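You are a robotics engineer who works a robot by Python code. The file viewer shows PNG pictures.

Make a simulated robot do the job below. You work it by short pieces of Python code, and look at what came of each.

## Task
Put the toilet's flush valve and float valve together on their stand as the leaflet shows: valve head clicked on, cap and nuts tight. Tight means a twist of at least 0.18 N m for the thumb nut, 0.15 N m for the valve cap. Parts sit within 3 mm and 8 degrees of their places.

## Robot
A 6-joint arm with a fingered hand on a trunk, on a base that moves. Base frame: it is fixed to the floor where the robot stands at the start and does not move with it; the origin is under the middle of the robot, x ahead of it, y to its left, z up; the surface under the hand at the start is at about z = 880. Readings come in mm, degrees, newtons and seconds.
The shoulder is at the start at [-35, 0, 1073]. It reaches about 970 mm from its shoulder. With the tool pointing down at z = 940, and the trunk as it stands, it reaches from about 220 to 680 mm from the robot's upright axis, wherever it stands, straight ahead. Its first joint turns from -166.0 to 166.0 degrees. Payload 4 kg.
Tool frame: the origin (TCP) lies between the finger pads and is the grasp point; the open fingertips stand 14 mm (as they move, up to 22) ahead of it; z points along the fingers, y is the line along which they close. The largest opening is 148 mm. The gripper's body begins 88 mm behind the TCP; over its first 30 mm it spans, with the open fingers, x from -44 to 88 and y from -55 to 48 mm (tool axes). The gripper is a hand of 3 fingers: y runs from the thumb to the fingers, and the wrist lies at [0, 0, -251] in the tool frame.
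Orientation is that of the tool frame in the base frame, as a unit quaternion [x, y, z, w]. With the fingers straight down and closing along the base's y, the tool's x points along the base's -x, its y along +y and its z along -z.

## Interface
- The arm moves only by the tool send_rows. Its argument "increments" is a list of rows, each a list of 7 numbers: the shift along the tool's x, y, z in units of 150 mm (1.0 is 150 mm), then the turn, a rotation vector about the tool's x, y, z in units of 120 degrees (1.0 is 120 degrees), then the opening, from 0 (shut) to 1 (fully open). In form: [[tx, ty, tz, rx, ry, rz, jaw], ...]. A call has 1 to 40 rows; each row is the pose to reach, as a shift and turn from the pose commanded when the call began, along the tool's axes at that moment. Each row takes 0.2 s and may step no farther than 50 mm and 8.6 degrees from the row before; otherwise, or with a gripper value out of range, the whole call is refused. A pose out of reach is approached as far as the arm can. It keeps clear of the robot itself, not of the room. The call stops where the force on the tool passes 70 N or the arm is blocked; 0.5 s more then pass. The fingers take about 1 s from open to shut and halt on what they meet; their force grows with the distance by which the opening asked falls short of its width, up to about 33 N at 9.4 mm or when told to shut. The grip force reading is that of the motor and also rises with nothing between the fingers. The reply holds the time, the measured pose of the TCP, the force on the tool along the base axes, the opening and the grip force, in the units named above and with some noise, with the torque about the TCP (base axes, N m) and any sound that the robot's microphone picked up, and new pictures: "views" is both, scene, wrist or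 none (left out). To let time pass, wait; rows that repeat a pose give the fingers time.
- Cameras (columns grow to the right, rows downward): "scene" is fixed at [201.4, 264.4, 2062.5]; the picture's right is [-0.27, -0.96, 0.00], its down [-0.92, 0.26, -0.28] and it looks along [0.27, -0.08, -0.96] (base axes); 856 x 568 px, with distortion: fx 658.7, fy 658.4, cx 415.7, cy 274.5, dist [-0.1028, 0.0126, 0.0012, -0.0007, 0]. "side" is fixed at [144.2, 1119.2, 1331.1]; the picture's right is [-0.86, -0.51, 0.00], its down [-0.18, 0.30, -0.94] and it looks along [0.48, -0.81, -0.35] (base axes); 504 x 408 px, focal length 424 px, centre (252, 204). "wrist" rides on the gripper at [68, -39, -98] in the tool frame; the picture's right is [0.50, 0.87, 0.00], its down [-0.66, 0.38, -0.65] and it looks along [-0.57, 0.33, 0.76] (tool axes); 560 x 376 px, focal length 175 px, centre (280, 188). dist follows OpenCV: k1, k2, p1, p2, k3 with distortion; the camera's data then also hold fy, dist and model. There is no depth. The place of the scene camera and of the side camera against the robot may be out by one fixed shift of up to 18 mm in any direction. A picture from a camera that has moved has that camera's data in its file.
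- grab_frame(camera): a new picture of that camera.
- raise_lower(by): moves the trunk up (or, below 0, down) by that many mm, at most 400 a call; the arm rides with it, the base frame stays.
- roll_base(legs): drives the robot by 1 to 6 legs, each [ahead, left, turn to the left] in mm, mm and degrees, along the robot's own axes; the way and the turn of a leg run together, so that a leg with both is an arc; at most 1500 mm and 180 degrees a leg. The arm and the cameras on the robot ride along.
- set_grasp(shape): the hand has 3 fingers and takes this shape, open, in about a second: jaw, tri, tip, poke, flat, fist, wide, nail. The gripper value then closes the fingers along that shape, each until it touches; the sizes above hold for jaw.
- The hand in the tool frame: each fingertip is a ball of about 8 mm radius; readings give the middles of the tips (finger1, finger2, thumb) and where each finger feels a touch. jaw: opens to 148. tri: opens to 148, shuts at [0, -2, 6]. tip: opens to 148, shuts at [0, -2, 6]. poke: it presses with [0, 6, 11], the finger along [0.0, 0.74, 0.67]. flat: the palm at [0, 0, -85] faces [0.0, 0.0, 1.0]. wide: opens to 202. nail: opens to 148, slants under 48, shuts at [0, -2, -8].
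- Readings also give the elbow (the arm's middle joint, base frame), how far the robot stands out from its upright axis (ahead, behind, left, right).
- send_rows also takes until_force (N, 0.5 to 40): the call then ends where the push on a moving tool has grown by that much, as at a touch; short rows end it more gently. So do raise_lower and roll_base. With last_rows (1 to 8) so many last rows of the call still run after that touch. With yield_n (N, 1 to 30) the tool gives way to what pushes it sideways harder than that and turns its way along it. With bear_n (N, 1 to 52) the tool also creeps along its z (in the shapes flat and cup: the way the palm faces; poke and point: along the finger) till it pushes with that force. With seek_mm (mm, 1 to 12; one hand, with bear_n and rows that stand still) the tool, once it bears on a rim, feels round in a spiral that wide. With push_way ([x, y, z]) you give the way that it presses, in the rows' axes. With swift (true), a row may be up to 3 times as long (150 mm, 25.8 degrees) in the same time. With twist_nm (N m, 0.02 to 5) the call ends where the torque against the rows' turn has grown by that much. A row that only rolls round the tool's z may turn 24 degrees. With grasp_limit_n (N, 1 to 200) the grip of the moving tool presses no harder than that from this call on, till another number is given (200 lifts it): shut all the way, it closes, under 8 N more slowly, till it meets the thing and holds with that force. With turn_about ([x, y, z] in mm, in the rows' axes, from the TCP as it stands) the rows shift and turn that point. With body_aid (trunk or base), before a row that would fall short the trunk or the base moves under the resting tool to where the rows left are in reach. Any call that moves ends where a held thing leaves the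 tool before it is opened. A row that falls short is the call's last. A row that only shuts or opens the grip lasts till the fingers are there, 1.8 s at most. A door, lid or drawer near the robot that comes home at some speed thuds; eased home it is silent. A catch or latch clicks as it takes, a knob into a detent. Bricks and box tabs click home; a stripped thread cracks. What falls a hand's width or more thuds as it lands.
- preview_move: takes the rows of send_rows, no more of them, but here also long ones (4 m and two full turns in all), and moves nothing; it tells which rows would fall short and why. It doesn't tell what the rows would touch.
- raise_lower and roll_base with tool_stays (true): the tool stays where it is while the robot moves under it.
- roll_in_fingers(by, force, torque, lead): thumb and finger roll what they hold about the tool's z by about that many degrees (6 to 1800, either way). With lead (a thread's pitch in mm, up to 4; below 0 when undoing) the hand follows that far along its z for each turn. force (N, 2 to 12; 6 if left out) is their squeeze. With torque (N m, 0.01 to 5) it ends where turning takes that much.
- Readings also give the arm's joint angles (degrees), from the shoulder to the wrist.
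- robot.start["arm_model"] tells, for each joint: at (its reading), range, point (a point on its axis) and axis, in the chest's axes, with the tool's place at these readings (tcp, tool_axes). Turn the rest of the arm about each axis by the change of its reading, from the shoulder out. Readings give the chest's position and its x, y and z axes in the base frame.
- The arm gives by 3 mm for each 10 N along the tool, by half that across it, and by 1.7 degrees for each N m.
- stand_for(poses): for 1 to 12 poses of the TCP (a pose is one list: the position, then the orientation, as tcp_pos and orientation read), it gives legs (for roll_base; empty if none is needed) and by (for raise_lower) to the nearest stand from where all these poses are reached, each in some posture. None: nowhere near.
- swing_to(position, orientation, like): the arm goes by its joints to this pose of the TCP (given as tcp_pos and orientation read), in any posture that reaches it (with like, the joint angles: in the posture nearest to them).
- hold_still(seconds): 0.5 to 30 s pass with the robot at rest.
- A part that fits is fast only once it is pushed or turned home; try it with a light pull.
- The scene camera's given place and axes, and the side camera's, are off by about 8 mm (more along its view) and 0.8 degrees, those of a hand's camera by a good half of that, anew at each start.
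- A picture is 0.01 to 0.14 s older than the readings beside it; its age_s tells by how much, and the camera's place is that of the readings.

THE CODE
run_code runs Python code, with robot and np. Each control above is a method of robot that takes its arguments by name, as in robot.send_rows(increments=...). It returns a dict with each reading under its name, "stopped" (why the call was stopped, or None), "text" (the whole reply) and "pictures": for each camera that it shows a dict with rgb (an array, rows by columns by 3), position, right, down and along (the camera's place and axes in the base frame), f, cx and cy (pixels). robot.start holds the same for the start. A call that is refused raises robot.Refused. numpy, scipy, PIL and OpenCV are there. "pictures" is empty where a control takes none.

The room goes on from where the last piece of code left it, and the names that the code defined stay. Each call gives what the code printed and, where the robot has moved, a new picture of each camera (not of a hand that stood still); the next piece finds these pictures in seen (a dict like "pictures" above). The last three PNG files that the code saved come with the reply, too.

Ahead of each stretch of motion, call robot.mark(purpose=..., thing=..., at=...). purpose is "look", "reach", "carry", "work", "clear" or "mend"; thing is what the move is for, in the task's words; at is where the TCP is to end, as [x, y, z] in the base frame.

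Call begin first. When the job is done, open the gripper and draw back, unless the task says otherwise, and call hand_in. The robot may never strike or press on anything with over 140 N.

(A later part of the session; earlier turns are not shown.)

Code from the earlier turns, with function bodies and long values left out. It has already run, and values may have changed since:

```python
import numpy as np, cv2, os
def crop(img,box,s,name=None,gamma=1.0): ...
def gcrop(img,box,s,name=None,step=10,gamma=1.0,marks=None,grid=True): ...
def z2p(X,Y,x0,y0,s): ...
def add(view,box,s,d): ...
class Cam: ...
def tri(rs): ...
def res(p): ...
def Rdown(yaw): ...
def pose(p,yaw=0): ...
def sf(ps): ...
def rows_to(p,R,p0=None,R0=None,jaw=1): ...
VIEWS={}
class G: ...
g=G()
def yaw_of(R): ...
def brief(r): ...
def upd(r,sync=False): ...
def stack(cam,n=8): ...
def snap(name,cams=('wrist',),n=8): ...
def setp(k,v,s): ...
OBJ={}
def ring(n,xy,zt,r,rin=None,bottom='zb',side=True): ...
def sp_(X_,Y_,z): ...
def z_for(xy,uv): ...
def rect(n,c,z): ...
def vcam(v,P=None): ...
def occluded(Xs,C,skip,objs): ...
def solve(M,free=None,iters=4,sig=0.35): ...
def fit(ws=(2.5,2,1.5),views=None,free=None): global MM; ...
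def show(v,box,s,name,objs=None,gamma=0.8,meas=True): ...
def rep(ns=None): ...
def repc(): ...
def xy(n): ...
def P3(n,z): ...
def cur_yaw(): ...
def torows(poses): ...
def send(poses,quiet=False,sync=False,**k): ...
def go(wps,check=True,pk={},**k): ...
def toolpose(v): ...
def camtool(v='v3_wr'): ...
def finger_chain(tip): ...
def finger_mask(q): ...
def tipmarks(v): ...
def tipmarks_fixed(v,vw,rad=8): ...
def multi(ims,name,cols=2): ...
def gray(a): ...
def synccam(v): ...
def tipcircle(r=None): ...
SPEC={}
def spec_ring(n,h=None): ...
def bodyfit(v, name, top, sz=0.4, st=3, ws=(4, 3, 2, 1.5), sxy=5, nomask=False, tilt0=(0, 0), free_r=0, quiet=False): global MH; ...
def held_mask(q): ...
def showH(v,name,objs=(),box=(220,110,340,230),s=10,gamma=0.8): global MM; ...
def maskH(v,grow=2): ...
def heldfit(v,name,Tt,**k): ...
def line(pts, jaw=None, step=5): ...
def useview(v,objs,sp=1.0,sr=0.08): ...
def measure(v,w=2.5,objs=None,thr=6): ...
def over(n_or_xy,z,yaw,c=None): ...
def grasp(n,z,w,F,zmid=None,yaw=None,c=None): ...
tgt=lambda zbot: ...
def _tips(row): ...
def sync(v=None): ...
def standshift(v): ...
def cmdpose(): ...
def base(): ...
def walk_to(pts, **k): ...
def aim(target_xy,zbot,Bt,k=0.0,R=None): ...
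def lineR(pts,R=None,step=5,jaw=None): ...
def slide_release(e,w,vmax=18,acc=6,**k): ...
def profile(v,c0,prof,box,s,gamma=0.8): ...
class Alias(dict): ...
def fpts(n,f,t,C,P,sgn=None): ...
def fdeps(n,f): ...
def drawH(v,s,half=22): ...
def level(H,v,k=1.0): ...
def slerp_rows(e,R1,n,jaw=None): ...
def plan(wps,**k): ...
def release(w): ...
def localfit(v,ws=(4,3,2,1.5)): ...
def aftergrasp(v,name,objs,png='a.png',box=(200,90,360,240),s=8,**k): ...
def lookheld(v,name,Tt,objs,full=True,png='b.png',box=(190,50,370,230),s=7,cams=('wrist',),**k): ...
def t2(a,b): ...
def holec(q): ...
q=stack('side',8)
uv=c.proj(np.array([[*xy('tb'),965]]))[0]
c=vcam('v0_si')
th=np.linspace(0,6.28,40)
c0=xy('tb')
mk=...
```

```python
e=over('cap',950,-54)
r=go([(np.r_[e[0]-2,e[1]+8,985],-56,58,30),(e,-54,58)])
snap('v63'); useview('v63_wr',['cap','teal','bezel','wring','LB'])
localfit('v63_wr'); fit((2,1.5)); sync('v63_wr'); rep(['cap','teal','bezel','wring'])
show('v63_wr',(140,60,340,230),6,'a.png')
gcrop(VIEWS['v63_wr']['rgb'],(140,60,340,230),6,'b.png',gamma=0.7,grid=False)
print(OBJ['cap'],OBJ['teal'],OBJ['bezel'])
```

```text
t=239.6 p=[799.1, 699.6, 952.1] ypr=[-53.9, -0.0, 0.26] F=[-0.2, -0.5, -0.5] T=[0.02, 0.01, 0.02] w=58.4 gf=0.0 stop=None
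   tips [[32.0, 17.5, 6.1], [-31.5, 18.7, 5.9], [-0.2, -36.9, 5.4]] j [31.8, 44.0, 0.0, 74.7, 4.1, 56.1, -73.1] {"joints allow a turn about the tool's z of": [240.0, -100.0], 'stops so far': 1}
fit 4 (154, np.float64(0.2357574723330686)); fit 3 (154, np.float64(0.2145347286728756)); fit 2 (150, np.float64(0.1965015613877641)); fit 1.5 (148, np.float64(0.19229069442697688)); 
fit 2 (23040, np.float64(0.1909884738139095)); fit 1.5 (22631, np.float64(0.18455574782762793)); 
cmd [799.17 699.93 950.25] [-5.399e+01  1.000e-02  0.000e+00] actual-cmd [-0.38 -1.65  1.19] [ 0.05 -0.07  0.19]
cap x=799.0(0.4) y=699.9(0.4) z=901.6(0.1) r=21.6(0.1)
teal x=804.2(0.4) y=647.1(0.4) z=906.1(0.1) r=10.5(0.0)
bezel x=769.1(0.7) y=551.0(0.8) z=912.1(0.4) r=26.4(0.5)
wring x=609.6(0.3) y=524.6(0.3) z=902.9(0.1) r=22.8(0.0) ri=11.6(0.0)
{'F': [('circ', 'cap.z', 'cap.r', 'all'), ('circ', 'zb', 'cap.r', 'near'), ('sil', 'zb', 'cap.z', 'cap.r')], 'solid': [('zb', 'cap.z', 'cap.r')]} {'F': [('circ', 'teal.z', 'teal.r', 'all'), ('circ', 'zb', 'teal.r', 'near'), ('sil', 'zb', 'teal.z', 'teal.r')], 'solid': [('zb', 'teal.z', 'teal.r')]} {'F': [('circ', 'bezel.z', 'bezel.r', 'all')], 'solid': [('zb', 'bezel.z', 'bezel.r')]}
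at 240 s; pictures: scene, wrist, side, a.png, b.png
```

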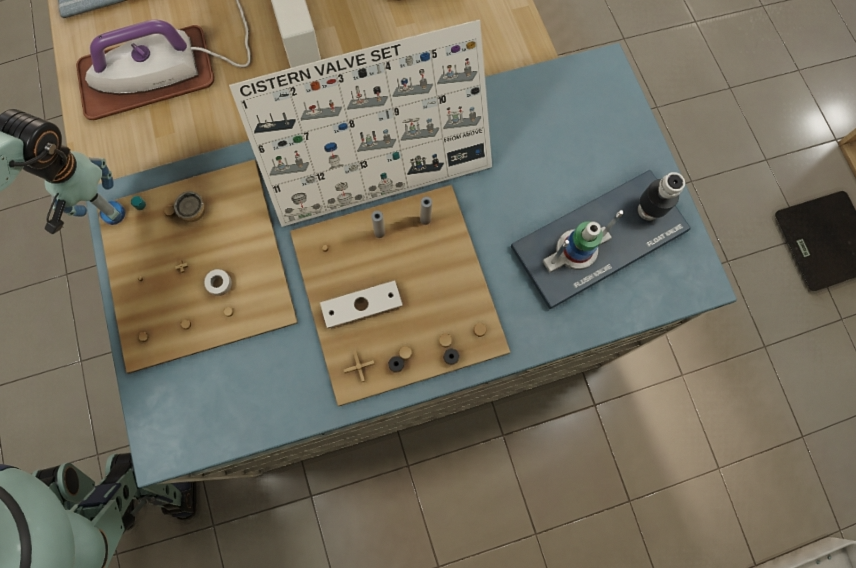

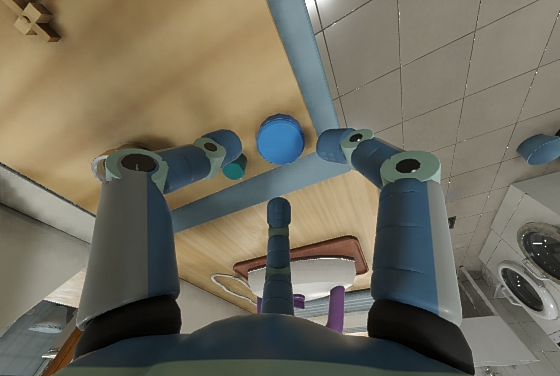

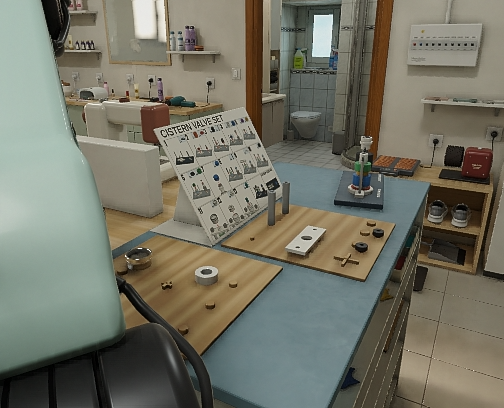

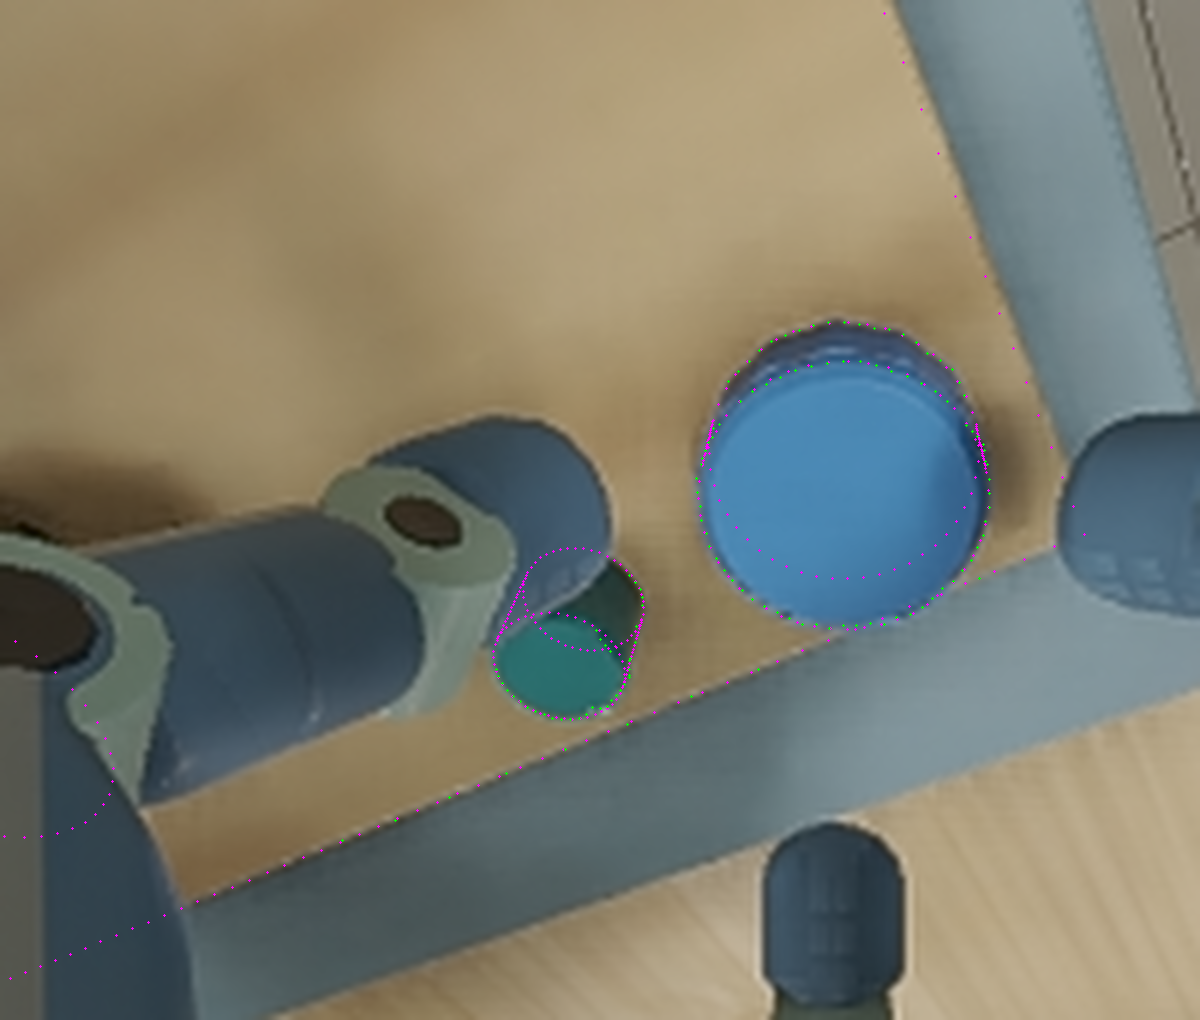

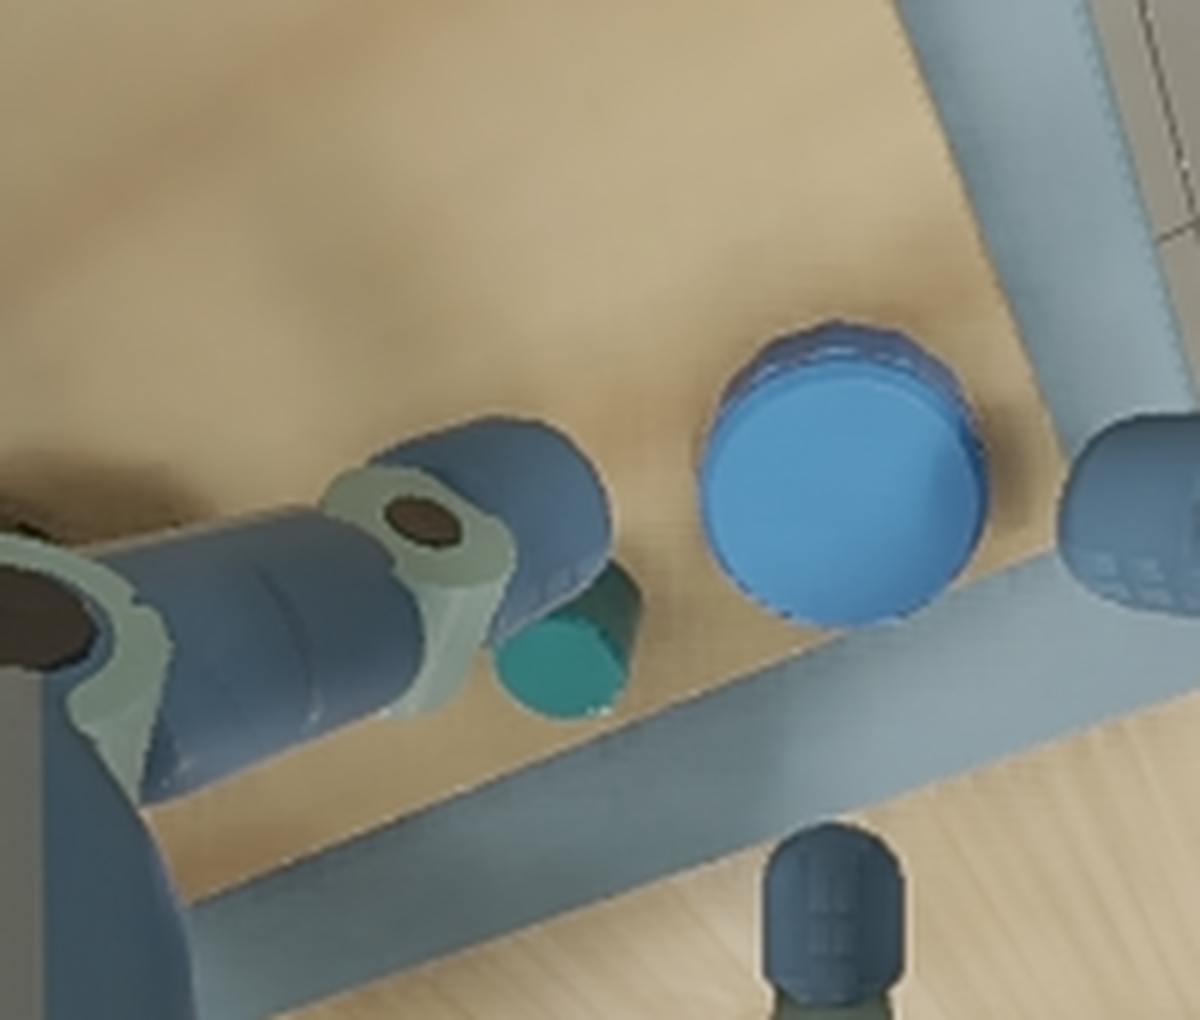

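```python
spec_ring('cap')
r=grasp('cap',903.3,56,16,c=np.array([0,-0.3,0]))
H=aftergrasp('v64','cap',['teal','LB'])
```

```text
t=242.3 p=[798.5, 700.0, 902.6] ypr=[-54.1, -0.05, 0.1] F=[-0.3, -0.5, -0.6] T=[0.01, 0.0, -0.01] w=40.7 gf=16.5 stop=None
   tips [[23.8, 12.7, 4.5], [-23.8, 13.9, 4.4], [-1.0, -25.6, 4.3]] j [31.6, 48.0, 0.0, 75.7, 4.3, 51.2, -73.3] {'touch': [[19.1, 10.6, 5.2], [-19.0, 11.3, 5.6], [-0.4, -21.1, 5.1]], "joints allow a turn about the tool's z of": [240.0, -100.0], 'stops so far': 1}
fit 3 (87, np.float64(0.546073631014149)); fit 2 (91, np.float64(0.3044575840534123)); fit 1.5 (84, np.float64(0.23534608763640705)); 
cap (64, np.float64(0.15690683307304024)) top [797.86 699.57 901.95] bottom [797.97 699.29 886.07] tilt [-0.4  1. ] sd [np.float64(0.14), np.float64(0.13), np.float64(0.24), np.float64(0.43), np.float64(0.7)] tool T,B [0.62 0.98 1.16] [ 0.33  0.89 17.04] {}
cmd [799.31 700.16 903.04] [-5.399e+01 -1.000e-02 -1.000e-02] actual-cmd [-1.88 -1.67  0.07] [ 0.09 -0.04  0.03]
[[23.0, 13.2, 5.2], [-23.8, 14.2, 5.1], [-0.1, -26.0, 5.0]]
at 242 s; pictures: scene, wrist, side, a.png
```

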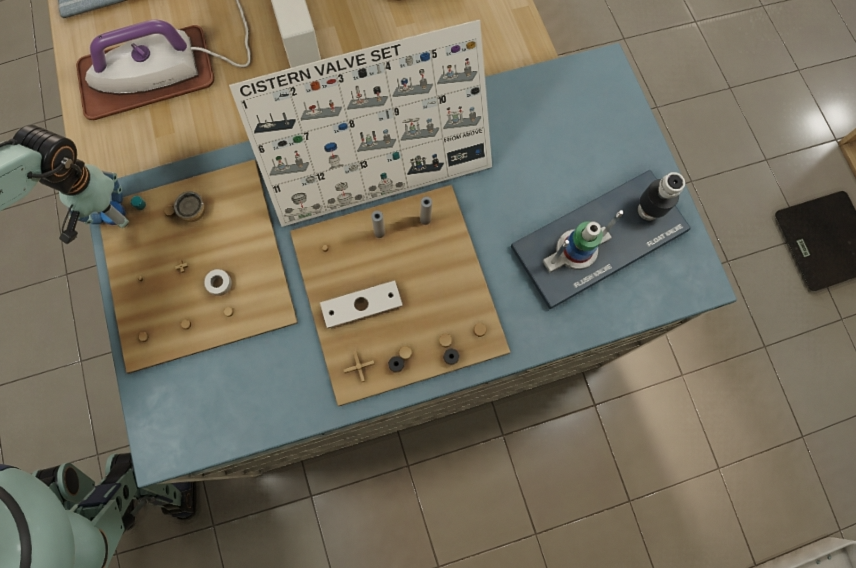

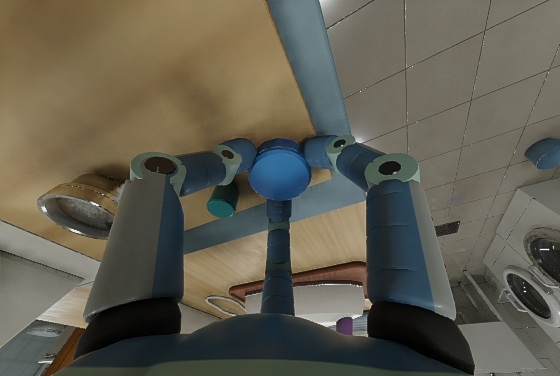

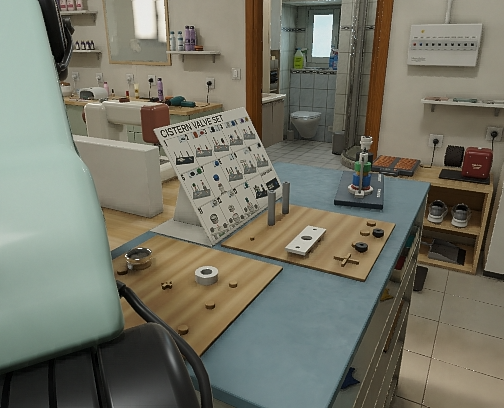

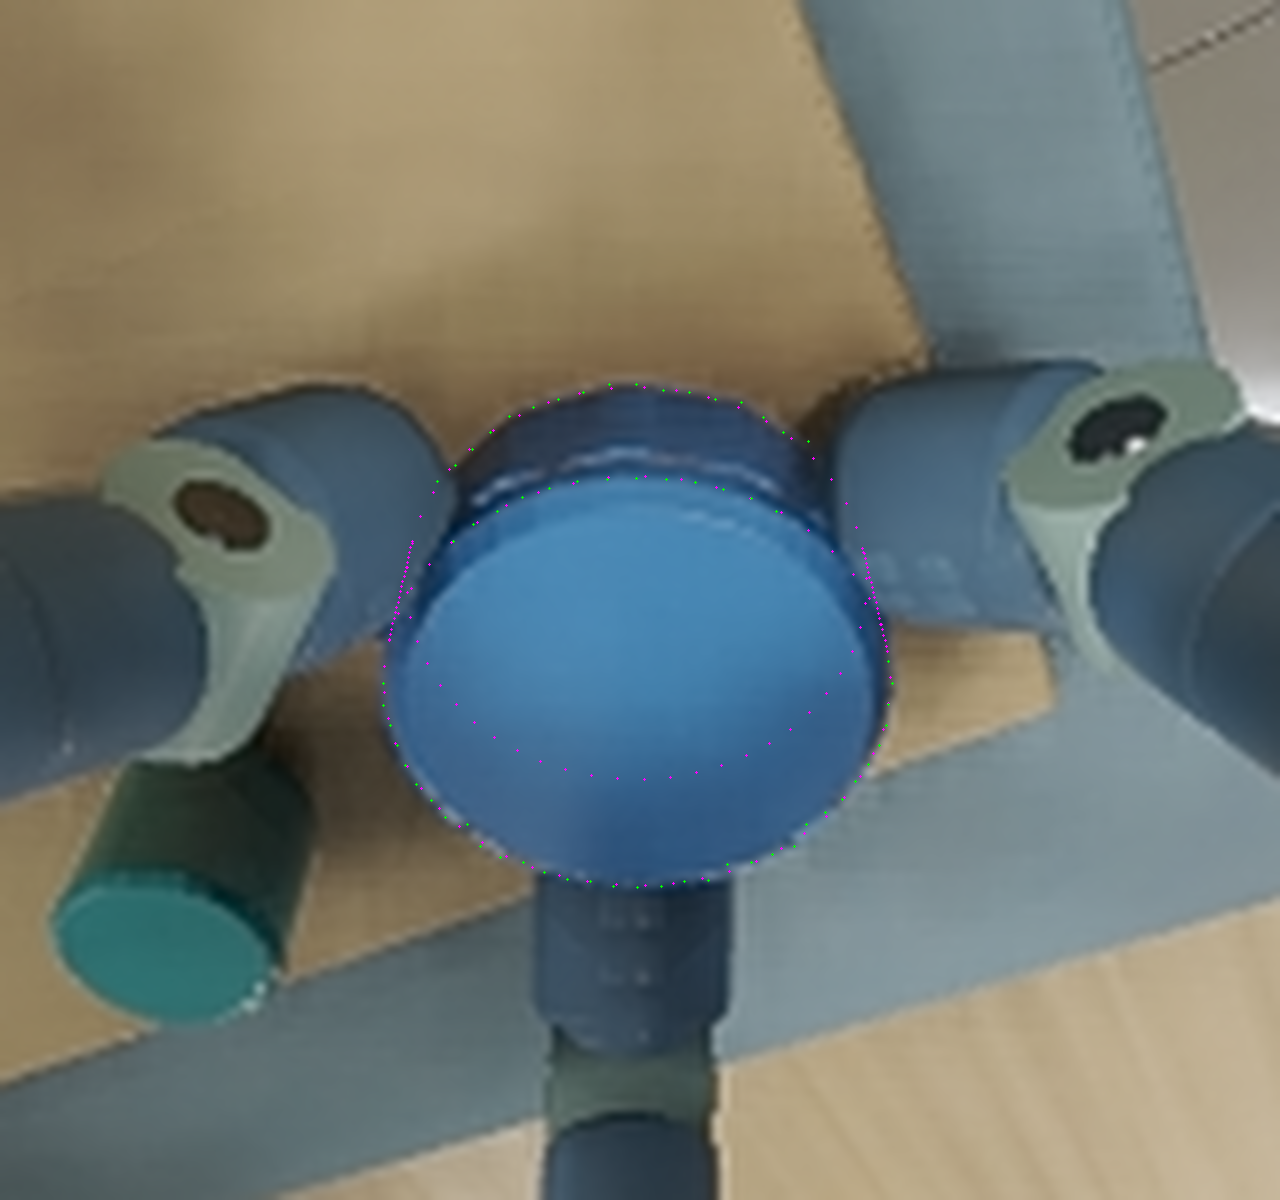

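```python
Tt,Bt=H['Tt'].copy(),H['Bt'].copy(); capT0=(Tt.copy(),Bt.copy())
robot.mark(purpose='carry',thing='valve cap',at=[542.0,-289.0,1042.0])
r=go([((799.3,700.2,945),-54,0,15),((797,705,1082),32,0)])
walk_to([(70,1035),(8,950),(32,85)])
```

```text
t=245.8 p=[798.4, 704.4, 1084.7] ypr=[31.91, 0.11, -0.03] F=[-0.3, 0.3, 0.3] T=[-0.05, 0.01, 0.03] w=40.4 gf=16.0 stop=None
   tips [[23.8, 12.7, 4.5], [-23.8, 13.9, 4.4], [0.6, -25.2, 4.3]] j [32.2, 35.4, 0.0, 68.0, 3.3, 71.6, -158.0] {'touch': [[19.2, 10.3, 5.2], [-19.4, 10.9, 4.8], [0.7, -20.1, 5.8]], "joints allow a turn about the tool's z of": [330.0, -10.0], 'stops so far': 1}
t=256.3 p=[523.0, -277.6, 1083.0] ypr=[32.16, 0.0, -0.0] F=[-0.2, -0.8, 0.0] T=[-0.01, 0.02, 0.02] w=40.1 gf=16.3 stop=None
   tips [[22.2, 14.3, 5.3], [-23.8, 13.9, 4.4], [0.6, -25.2, 4.3]] j [32.1, 35.4, 0.0, 68.0, 3.3, 71.6, -157.9] {'touch': [[18.5, 10.7, 4.7], [-19.2, 11.1, 5.4], [-0.1, -18.8, 5.0]], 'stops so far': 1}
base [36.1 61.9 -2.5] [-295.0, 21.0]
at 256 s; pictures: scene, wrist, side
```

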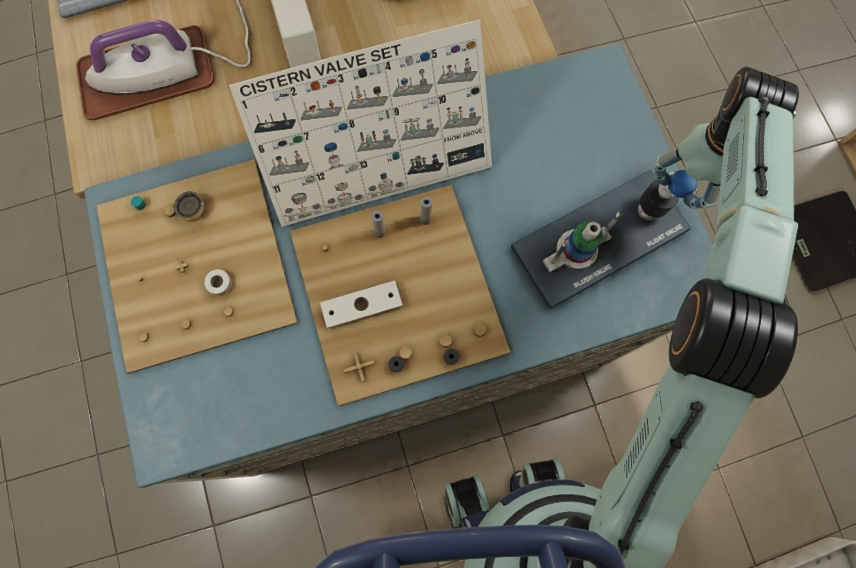

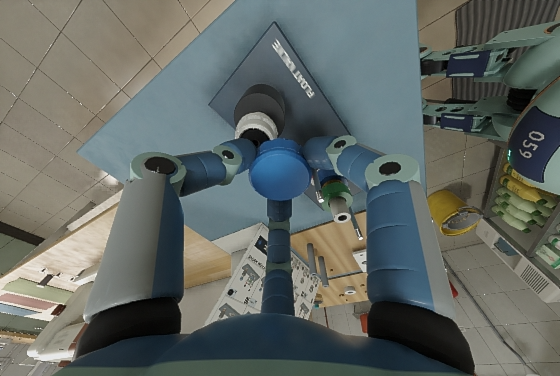

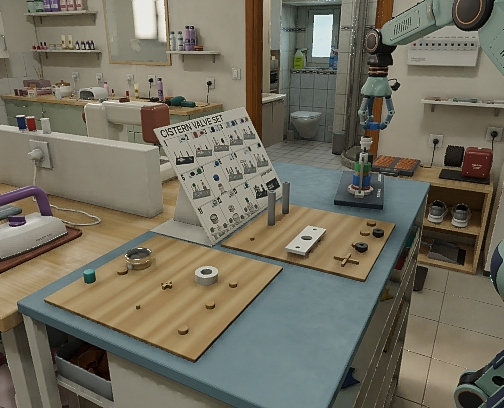

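```python
print(OBJ['hd'])
H=lookheld('v65','cap',Tt,['rodR','rodL','stand','flo','tb','hd'],box=(210,70,340,210),s=8)
rep(['hd','flo','riser'])
profile('v65_wr',xy('hd'),[(17.7,1034.0),(19.7,1021.5),(13.3,1033.4)],(225,95,295,155),15).save('a.png')
```

```text
{'F': [('circ', 'hd.z', 'hd.r', 'all'), ('circ', 'hd.z', 'hd.ri', 'all')], 'solid': [('hd.zl', 'hd.z', 'hd.r')]}
fit 4 (248, np.float64(0.3113661926963339)); fit 3 (243, np.float64(0.27510102323561103)); fit 2 (235, np.float64(0.25085794346408213)); fit 1.5 (222, np.float64(0.2354002247042425)); 
fit 2 (23366, np.float64(0.19148654810486765)); fit 1.5 (22940, np.float64(0.18525710066703827)); 
cmd [ 523.48 -277.55 1083.27] [ 3.216e+01  1.000e-01 -3.000e-02] actual-cmd [-0.09  0.05  0.65] [-0.02  0.03 -0.09]
cap (62, np.float64(0.22057871094936132)) top [ 522.06 -276.62 1082.75] bottom [ 521.9  -276.73 1066.87] tilt [0.6 0.4] sd [np.float64(0.17), np.float64(0.16), np.float64(0.27), np.float64(0.74), np.float64(0.5)] tool T,B [0.65 1.45 1.18] [ 0.8   1.46 17.05] {}
hd x=541.5(0.3) y=-288.9(0.3) z=1033.8(0.2) r=17.5(0.0) ri=13.4(0.0) zl=997.0(1.0)
flo x=542.8(0.3) y=-289.8(0.3) z=978.0(0.2) r=28.9(0.0) zl=933.7(0.3)
riser x=542.0(0.3) y=-289.1(0.3) z=1010.5(0.2) r=8.8(0.0) rf=20.1(0.0)
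at 256 s; pictures: scene, wrist, side, b.png, a.png
```

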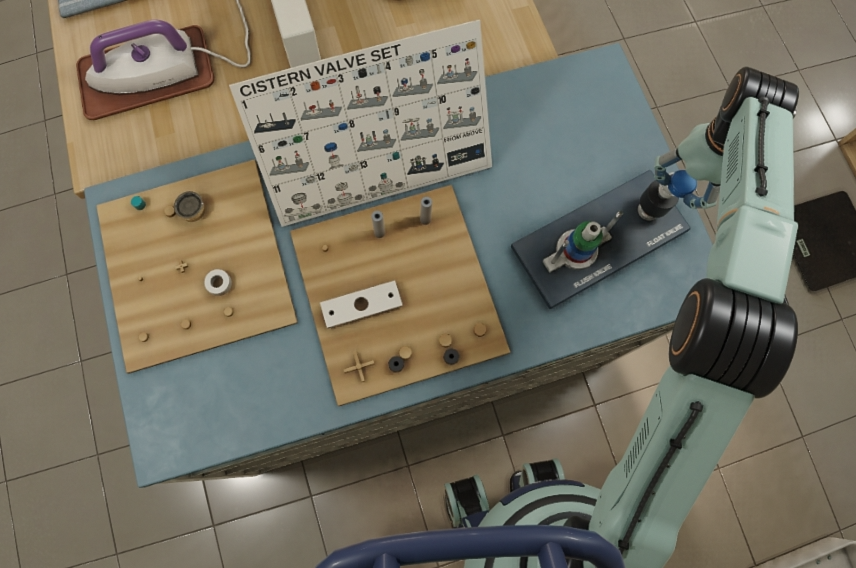

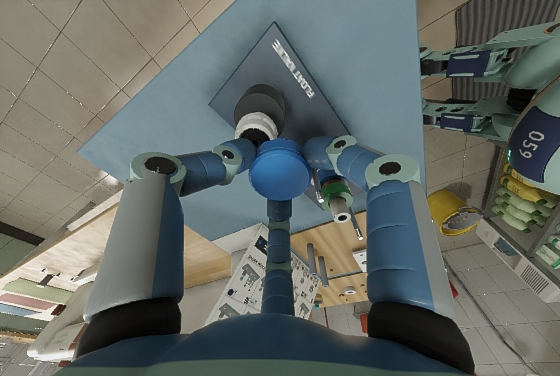

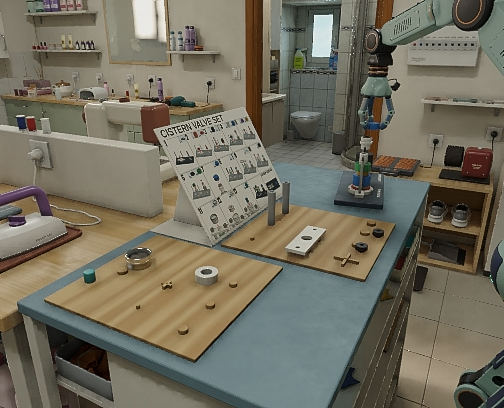

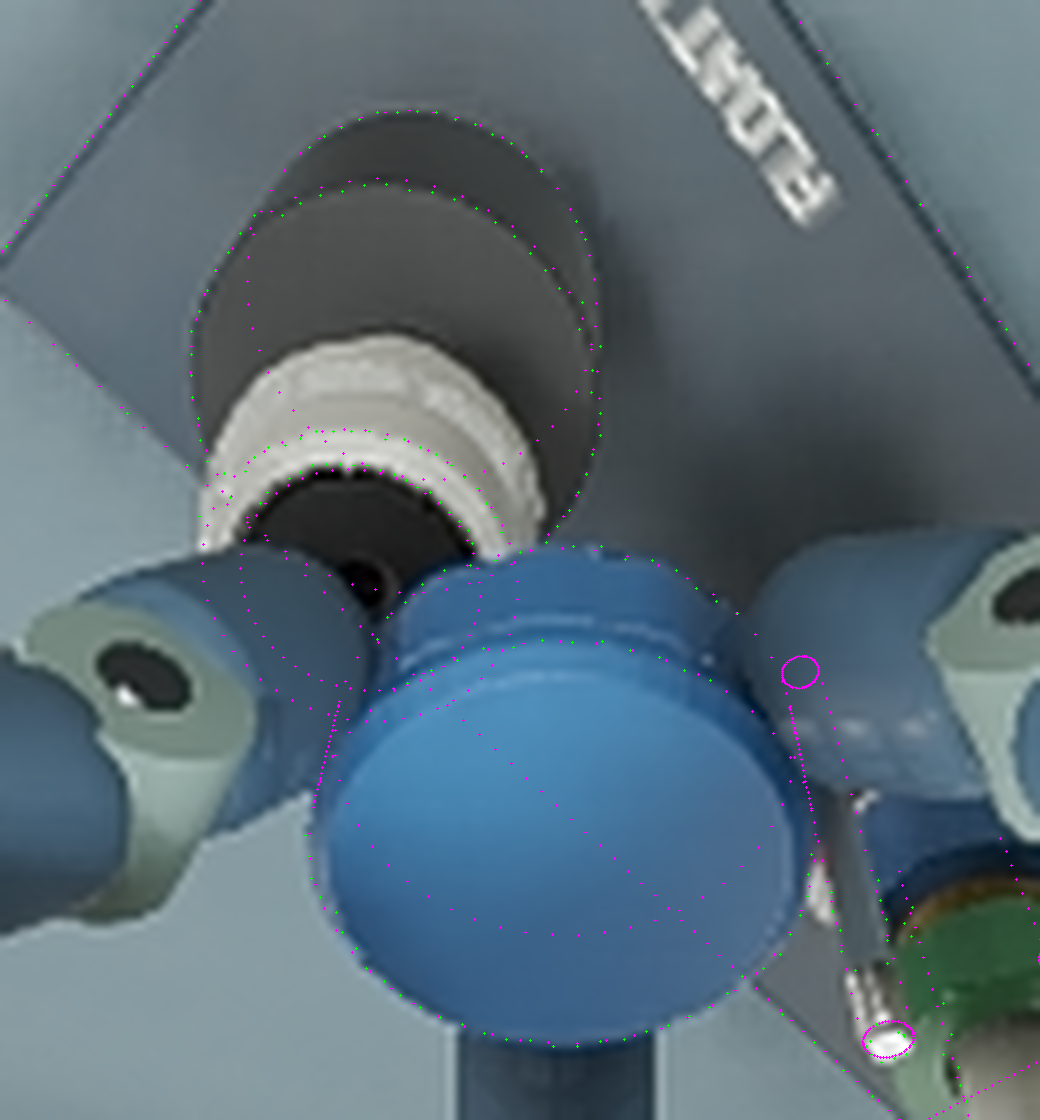

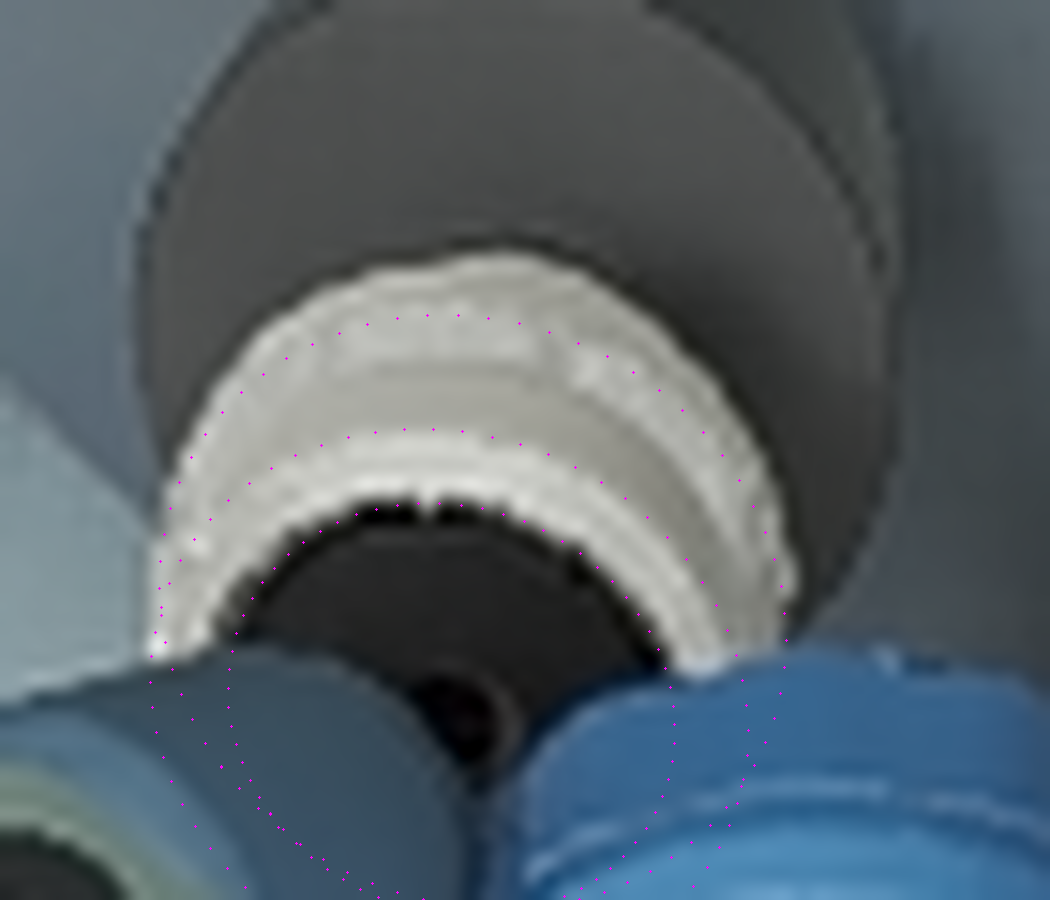

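```python
Tt,Bt=H['Tt'].copy(),H['Bt'].copy()
HD=np.array([541.75,-289.0])
e=aim(HD,1041.0,Bt,0,Rdown(35))+[0.2,0.5,0]
r=go([(np.r_[e[:2],1070],35,0,10),(e,35,0)],pk=dict(vmax=12,acc=4))
H=lookheld('v66','cap',Tt,['rodR','rodL','stand','flo','tb'],box=(210,70,340,210),s=8)
profile('v66_wr',HD,[(17.7,1034.0),(19.7,1021.5),(13.3,1033.4)],(240,105,320,175),14).save('a.png')
```

```text
t=257.9 p=[543.5, -288.7, 1058.9] ypr=[34.91, -0.18, -0.18] F=[-0.9, 0.5, -0.1] T=[0.0, 0.02, -0.02] w=40.1 gf=15.4 stop=None
   tips [[23.0, 12.8, 4.5], [-23.8, 13.9, 4.4], [0.6, -25.2, 4.3]] j [31.9, 40.5, 0.0, 62.7, 3.4, 71.4, -160.5] {'touch': [[18.7, 11.0, 5.1], [-18.5, 11.3, 5.3], [-0.6, -20.2, 4.9]], "joints allow a turn about the tool's z of": [330.0, -10.0], 'stops so far': 1}
fit 4 (133, np.float64(0.2601809995319513)); fit 3 (118, np.float64(0.23554886813370424)); fit 2 (115, np.float64(0.22100899360338583)); fit 1.5 (116, np.float64(0.2323681612466938)); 
fit 2 (23484, np.float64(0.19174561497800707)); fit 1.5 (23064, np.float64(0.18556385080290916)); 
cmd [ 543.24 -289.16 1058.26] [ 3.499e+01 -1.000e-02 -0.000e+00] actual-cmd [ 0.77 -0.41 -0.39] [-0.05 -0.19 -0.1 ]
cap (63, np.float64(0.1655143861846817)) top [ 542.6  -288.86 1056.8 ] bottom [ 542.53 -289.   1040.92] tilt [0.2 0.5] sd [np.float64(0.15), np.float64(0.14), np.float64(0.25), np.float64(0.79), np.float64(0.46)] tool T,B [0.76 1.39 1.06] [ 0.92  1.37 16.94] {}
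at 258 s; pictures: scene, wrist, side, b.png, a.png
```

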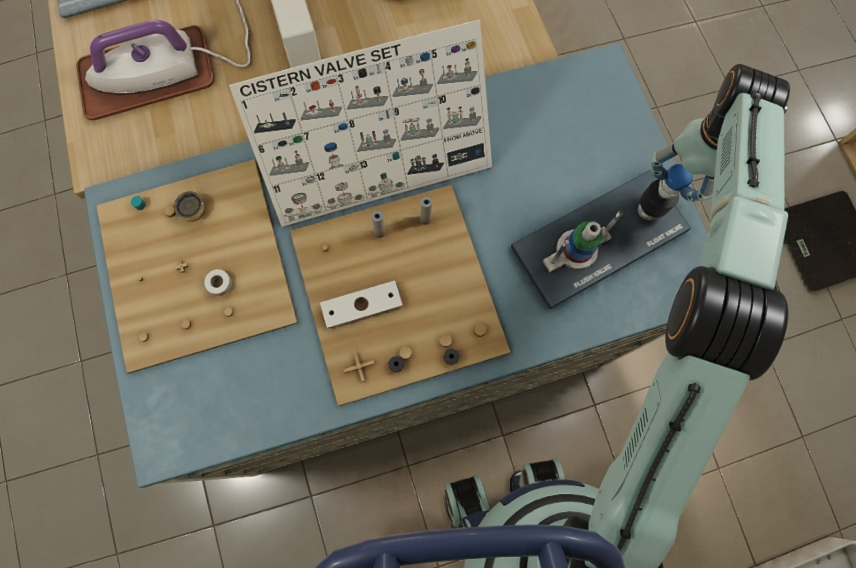

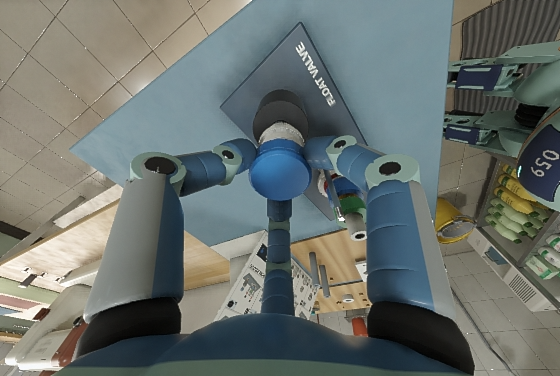

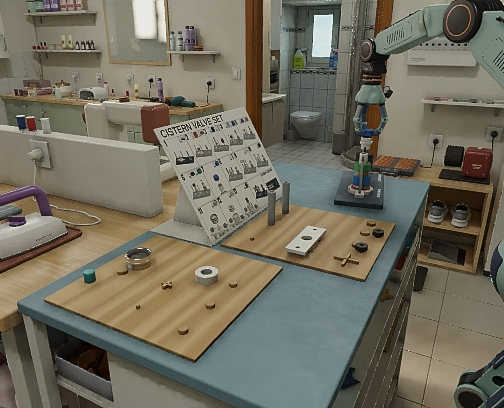

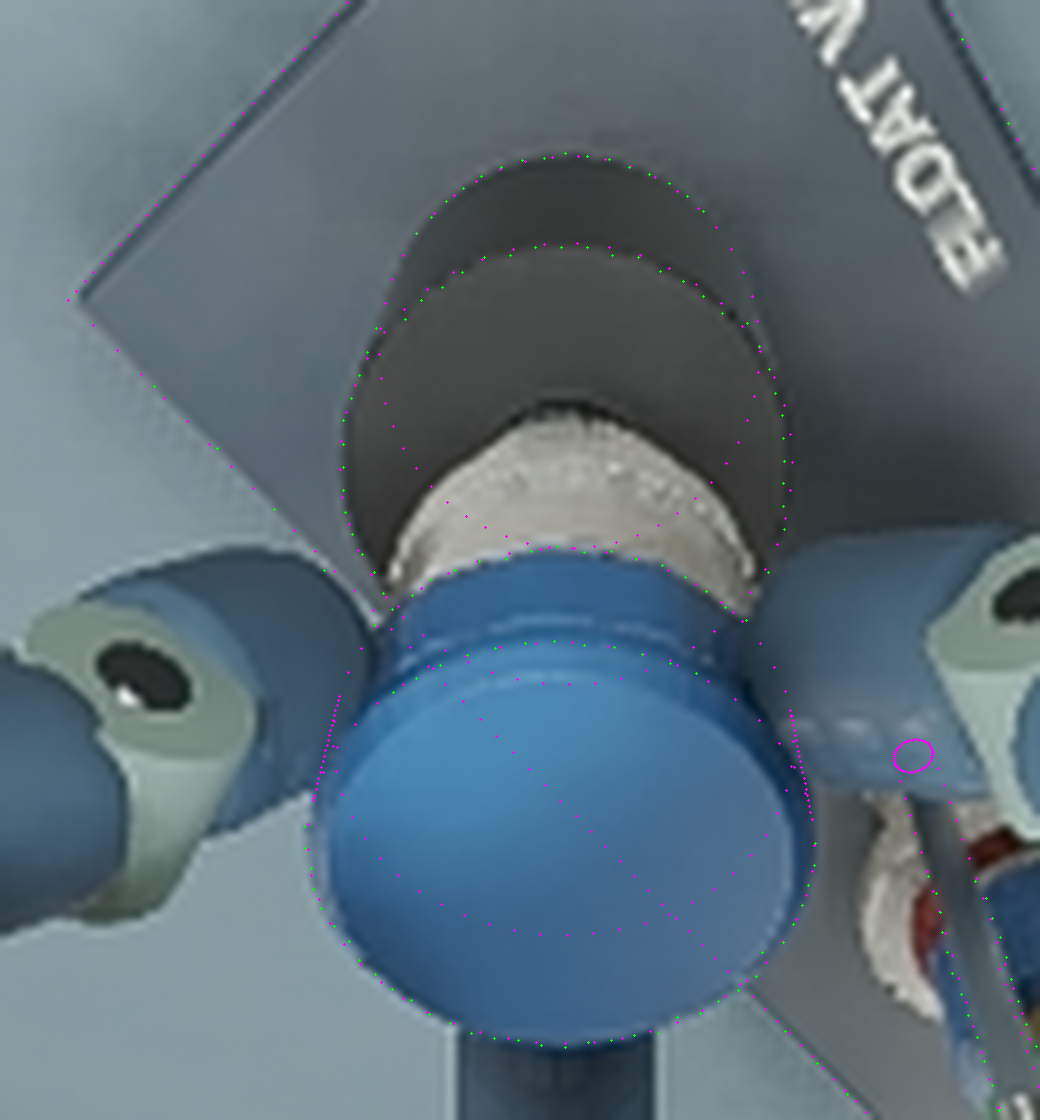

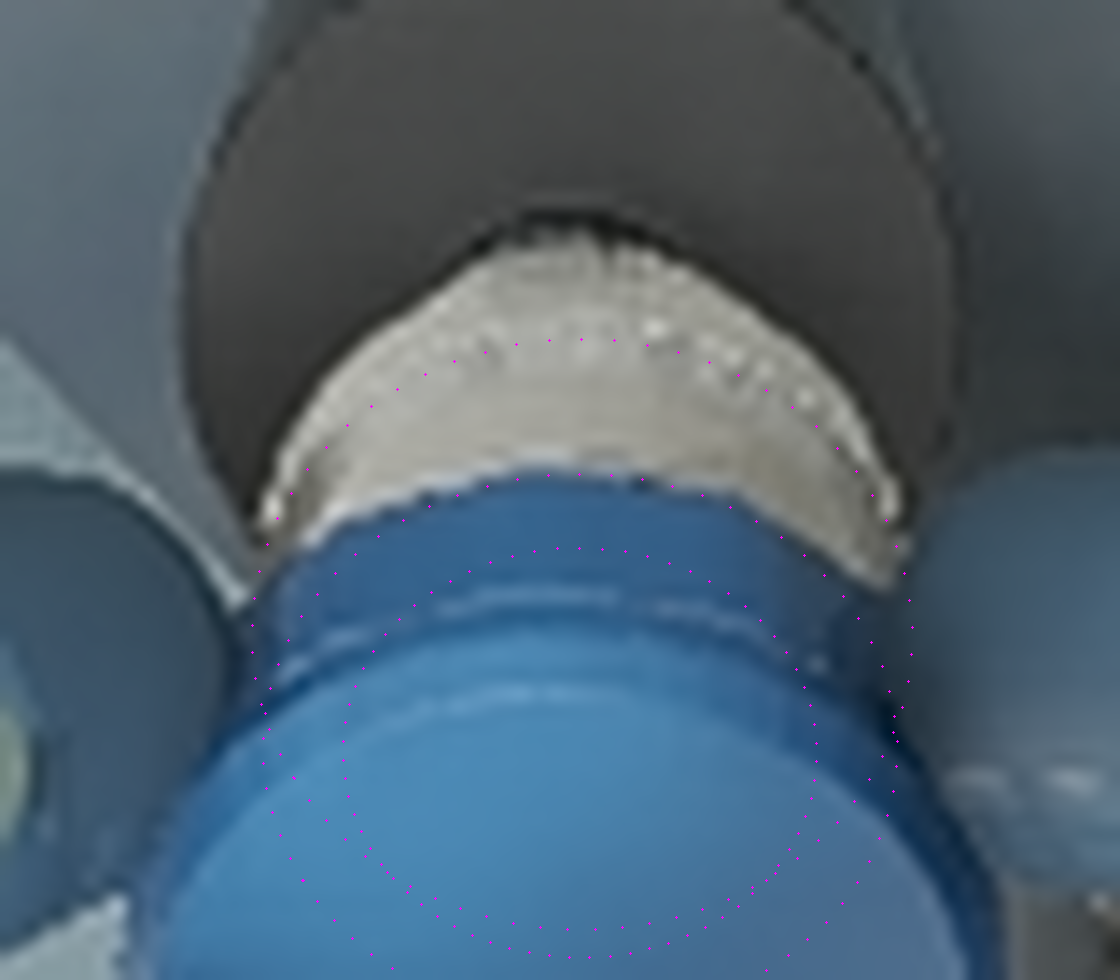

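```python
Tt,Bt=H['Tt'].copy(),H['Bt'].copy()
x,y=g.P[0]-0.6,g.P[1]+0.1
r=send(lineR([(x,y,1054.5)],step=2)+[((x,y,z),Rdown(35),0,35) for z in np.arange(1053,1037,-1.5)],until_force=4)
H=lookheld('v67','cap',Tt,['rodR','rodL','stand','flo','tb'],full=False,box=(210,70,340,210),s=8)
```

```text
t=260.7 p=[543.2, -290.2, 1043.6] ypr=[34.91, -0.18, -0.18] F=[-0.6, -0.2, 1.2] T=[0.01, 0.05, 0.02] w=40.1 gf=16.2 stop=stopped in row 12: the force on the tool changed by as much as was asked; the commanded pose now lies on the row's line, as far along as the tool got
   tips [[23.0, 12.8, 4.5], [-22.3, 14.2, 4.5], [0.6, -25.2, 4.3]] j [31.8, 41.1, 0.0, 64.0, 3.4, 69.5, -160.5] {'touch': [[19.0, 11.1, 4.9], [-19.5, 10.9, 4.8], [0.7, -20.0, 5.6]], "joints allow a turn about the tool's z of": [330.0, -10.0], 'stops so far': 1, 'stopped in row 12': "the force on the tool changed by as much as was asked; the commanded pose now lies on the row's line, as far along as the tool got"}
fit 4 (109, np.float64(0.2617808040941213)); fit 3 (109, np.float64(0.2587314507161496)); fit 2 (109, np.float64(0.25212541699871194)); fit 1.5 (107, np.float64(0.24824096821819056)); 
cmd [ 542.74 -289.05 1044.92] [ 3.5e+01 -0.0e+00  1.0e-02] actual-cmd [ 0.59 -0.38 -1.25] [-0.06 -0.11 -0.1 ]
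cap (61, np.float64(0.18562025343266758)) top [ 541.93 -289.09 1042.92] bottom [ 541.71 -289.12 1027.04] tilt [0.8 0.1] sd [np.float64(0.16), np.float64(0.16), np.float64(0.27), np.float64(0.79), np.float64(0.47)] tool T,B [0.95 1.09 0.75] [ 1.16  1.23 16.62] {}
at 261 s; pictures: scene, wrist, side, b.png
```

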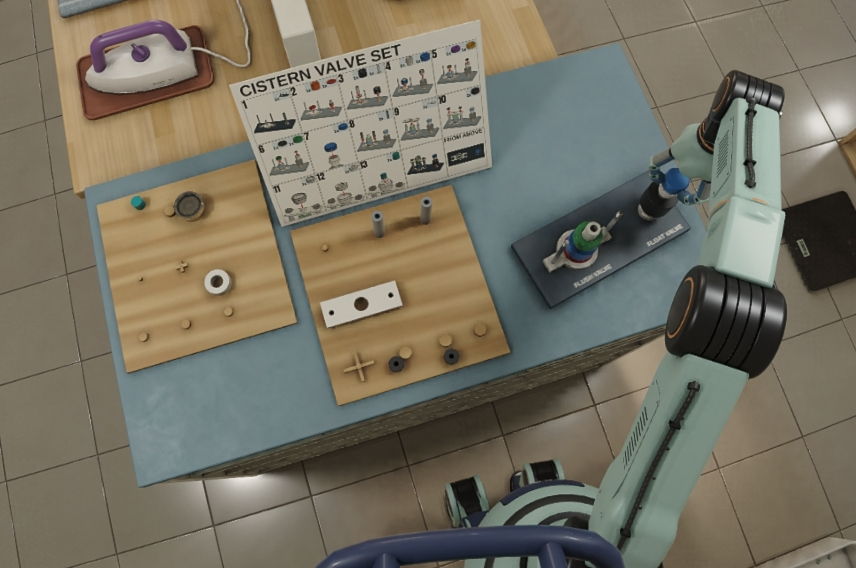

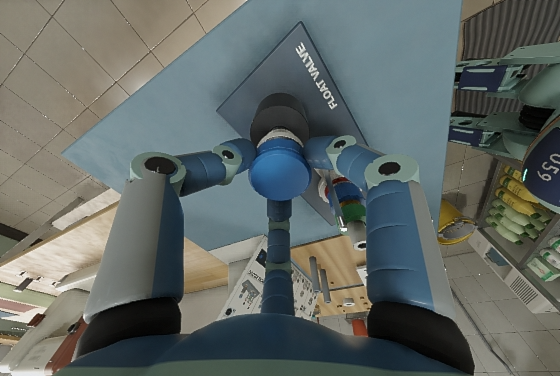

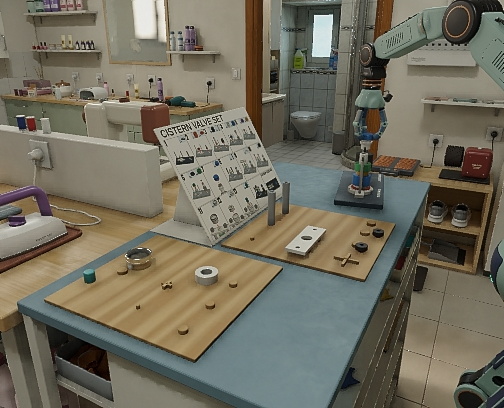

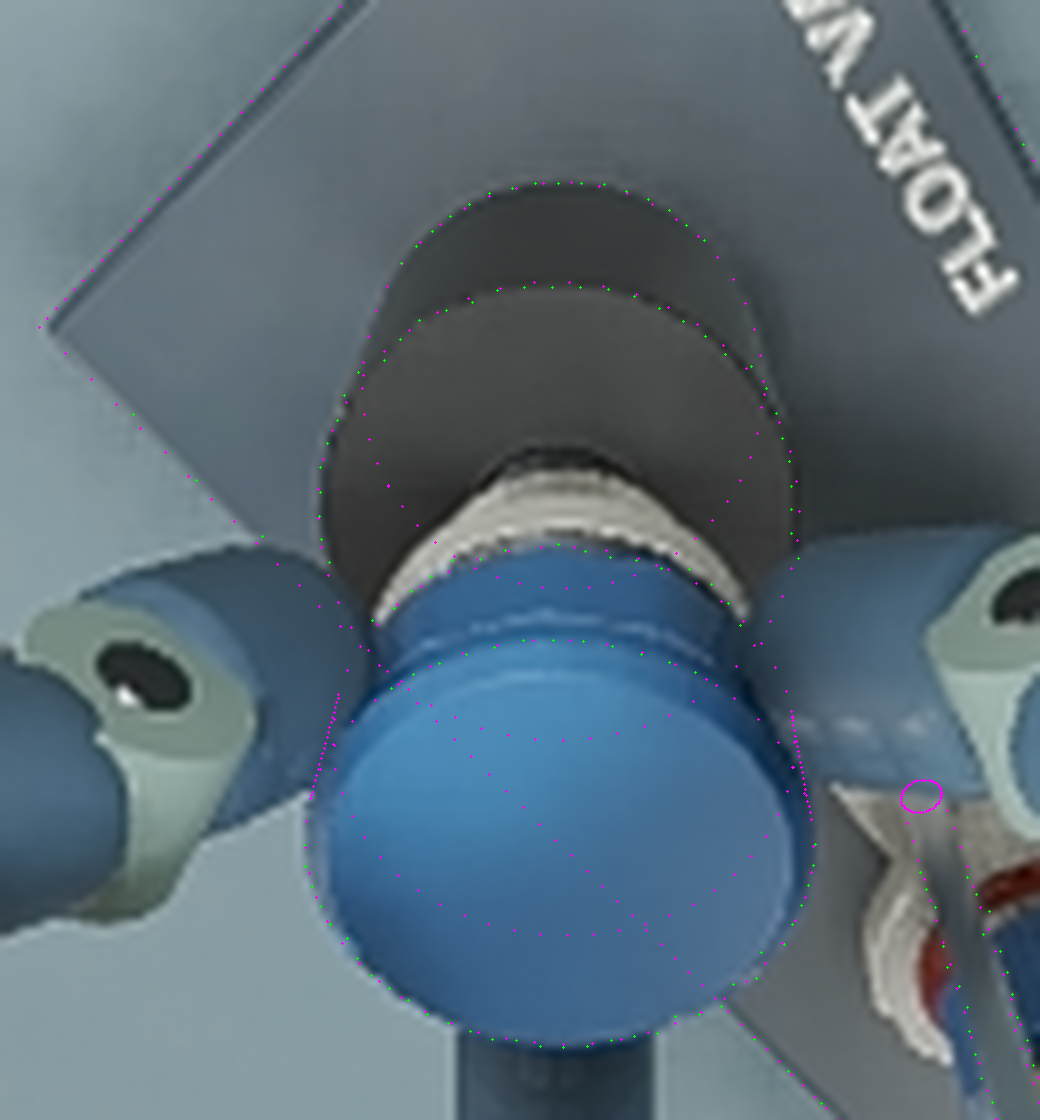

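```python
def screw(angs,about,twist,bear=5,**k):
    rows=[[0.0,0.0,0.0,0.0,0.0,float(a)/120,0.0] for a in angs]
    kw=dict(turn_about=[float(about[0]),float(about[1]),0.0],twist_nm=twist)
    if bear: kw['bear_n']=bear
    r=robot.send_rows(increments=rows,views='none',**kw,**k); g.jaw=0; upd(r,True); brief(r); sync(); return r
robot.mark(purpose='work',thing='valve cap',at=[542.0,-289.0,1041.0])
angs=np.cumsum([2,4,6]+[8]*27+[6,4])
r=screw(angs,(1.0,1.2),0.12)
H=lookheld('v68','cap',Tt,['rodR','rodL','stand','flo','tb'],full=False,box=(210,70,340,210),s=8)
```

```text
t=267.4 p=[542.4, -286.6, 1041.7] ypr=[157.15, -0.38, -0.43] F=[5.0, -2.4, 5.7] T=[-0.02, -0.04, 0.07] w=40.4 gf=16.1 stop=None
   tips [[24.5, 12.6, 4.4], [-22.3, 14.2, 4.5], [0.6, -25.2, 4.3]] j [31.6, 40.6, 0.0, 65.4, 3.3, 68.4, 77.4] {'touch': [[18.8, 11.2, 5.3], [-18.5, 11.9, 4.5], [0.5, -19.8, 5.7]], "joints allow a turn about the tool's z of": [90.0, -250.0], 'stops so far': 1}
fit 4 (236, np.float64(0.34868135687559904)); fit 3 (232, np.float64(0.2678193617800653)); fit 2 (222, np.float64(0.23991573520054427)); fit 1.5 (213, np.float64(0.2030921369239426)); 
cmd [ 541.35 -287.05 1039.34] [ 1.5701e+02 -1.0000e-02  1.0000e-02] actual-cmd [-0.58  0.26  3.2 ] [ 0.38 -0.4  -0.51]
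cap (63, np.float64(0.2298729322914604)) top [ 541.69 -288.75 1041.9 ] bottom [ 541.83 -288.71 1026.03] tilt [-0.5 -0.2] sd [np.float64(0.15), np.float64(0.16), np.float64(0.25), np.float64(0.67), np.float64(0.94)] tool T,B [1.61 1.46 0.66] [ 1.56  1.28 16.54] {}
at 267 s; pictures: scene, wrist, side, b.png
```

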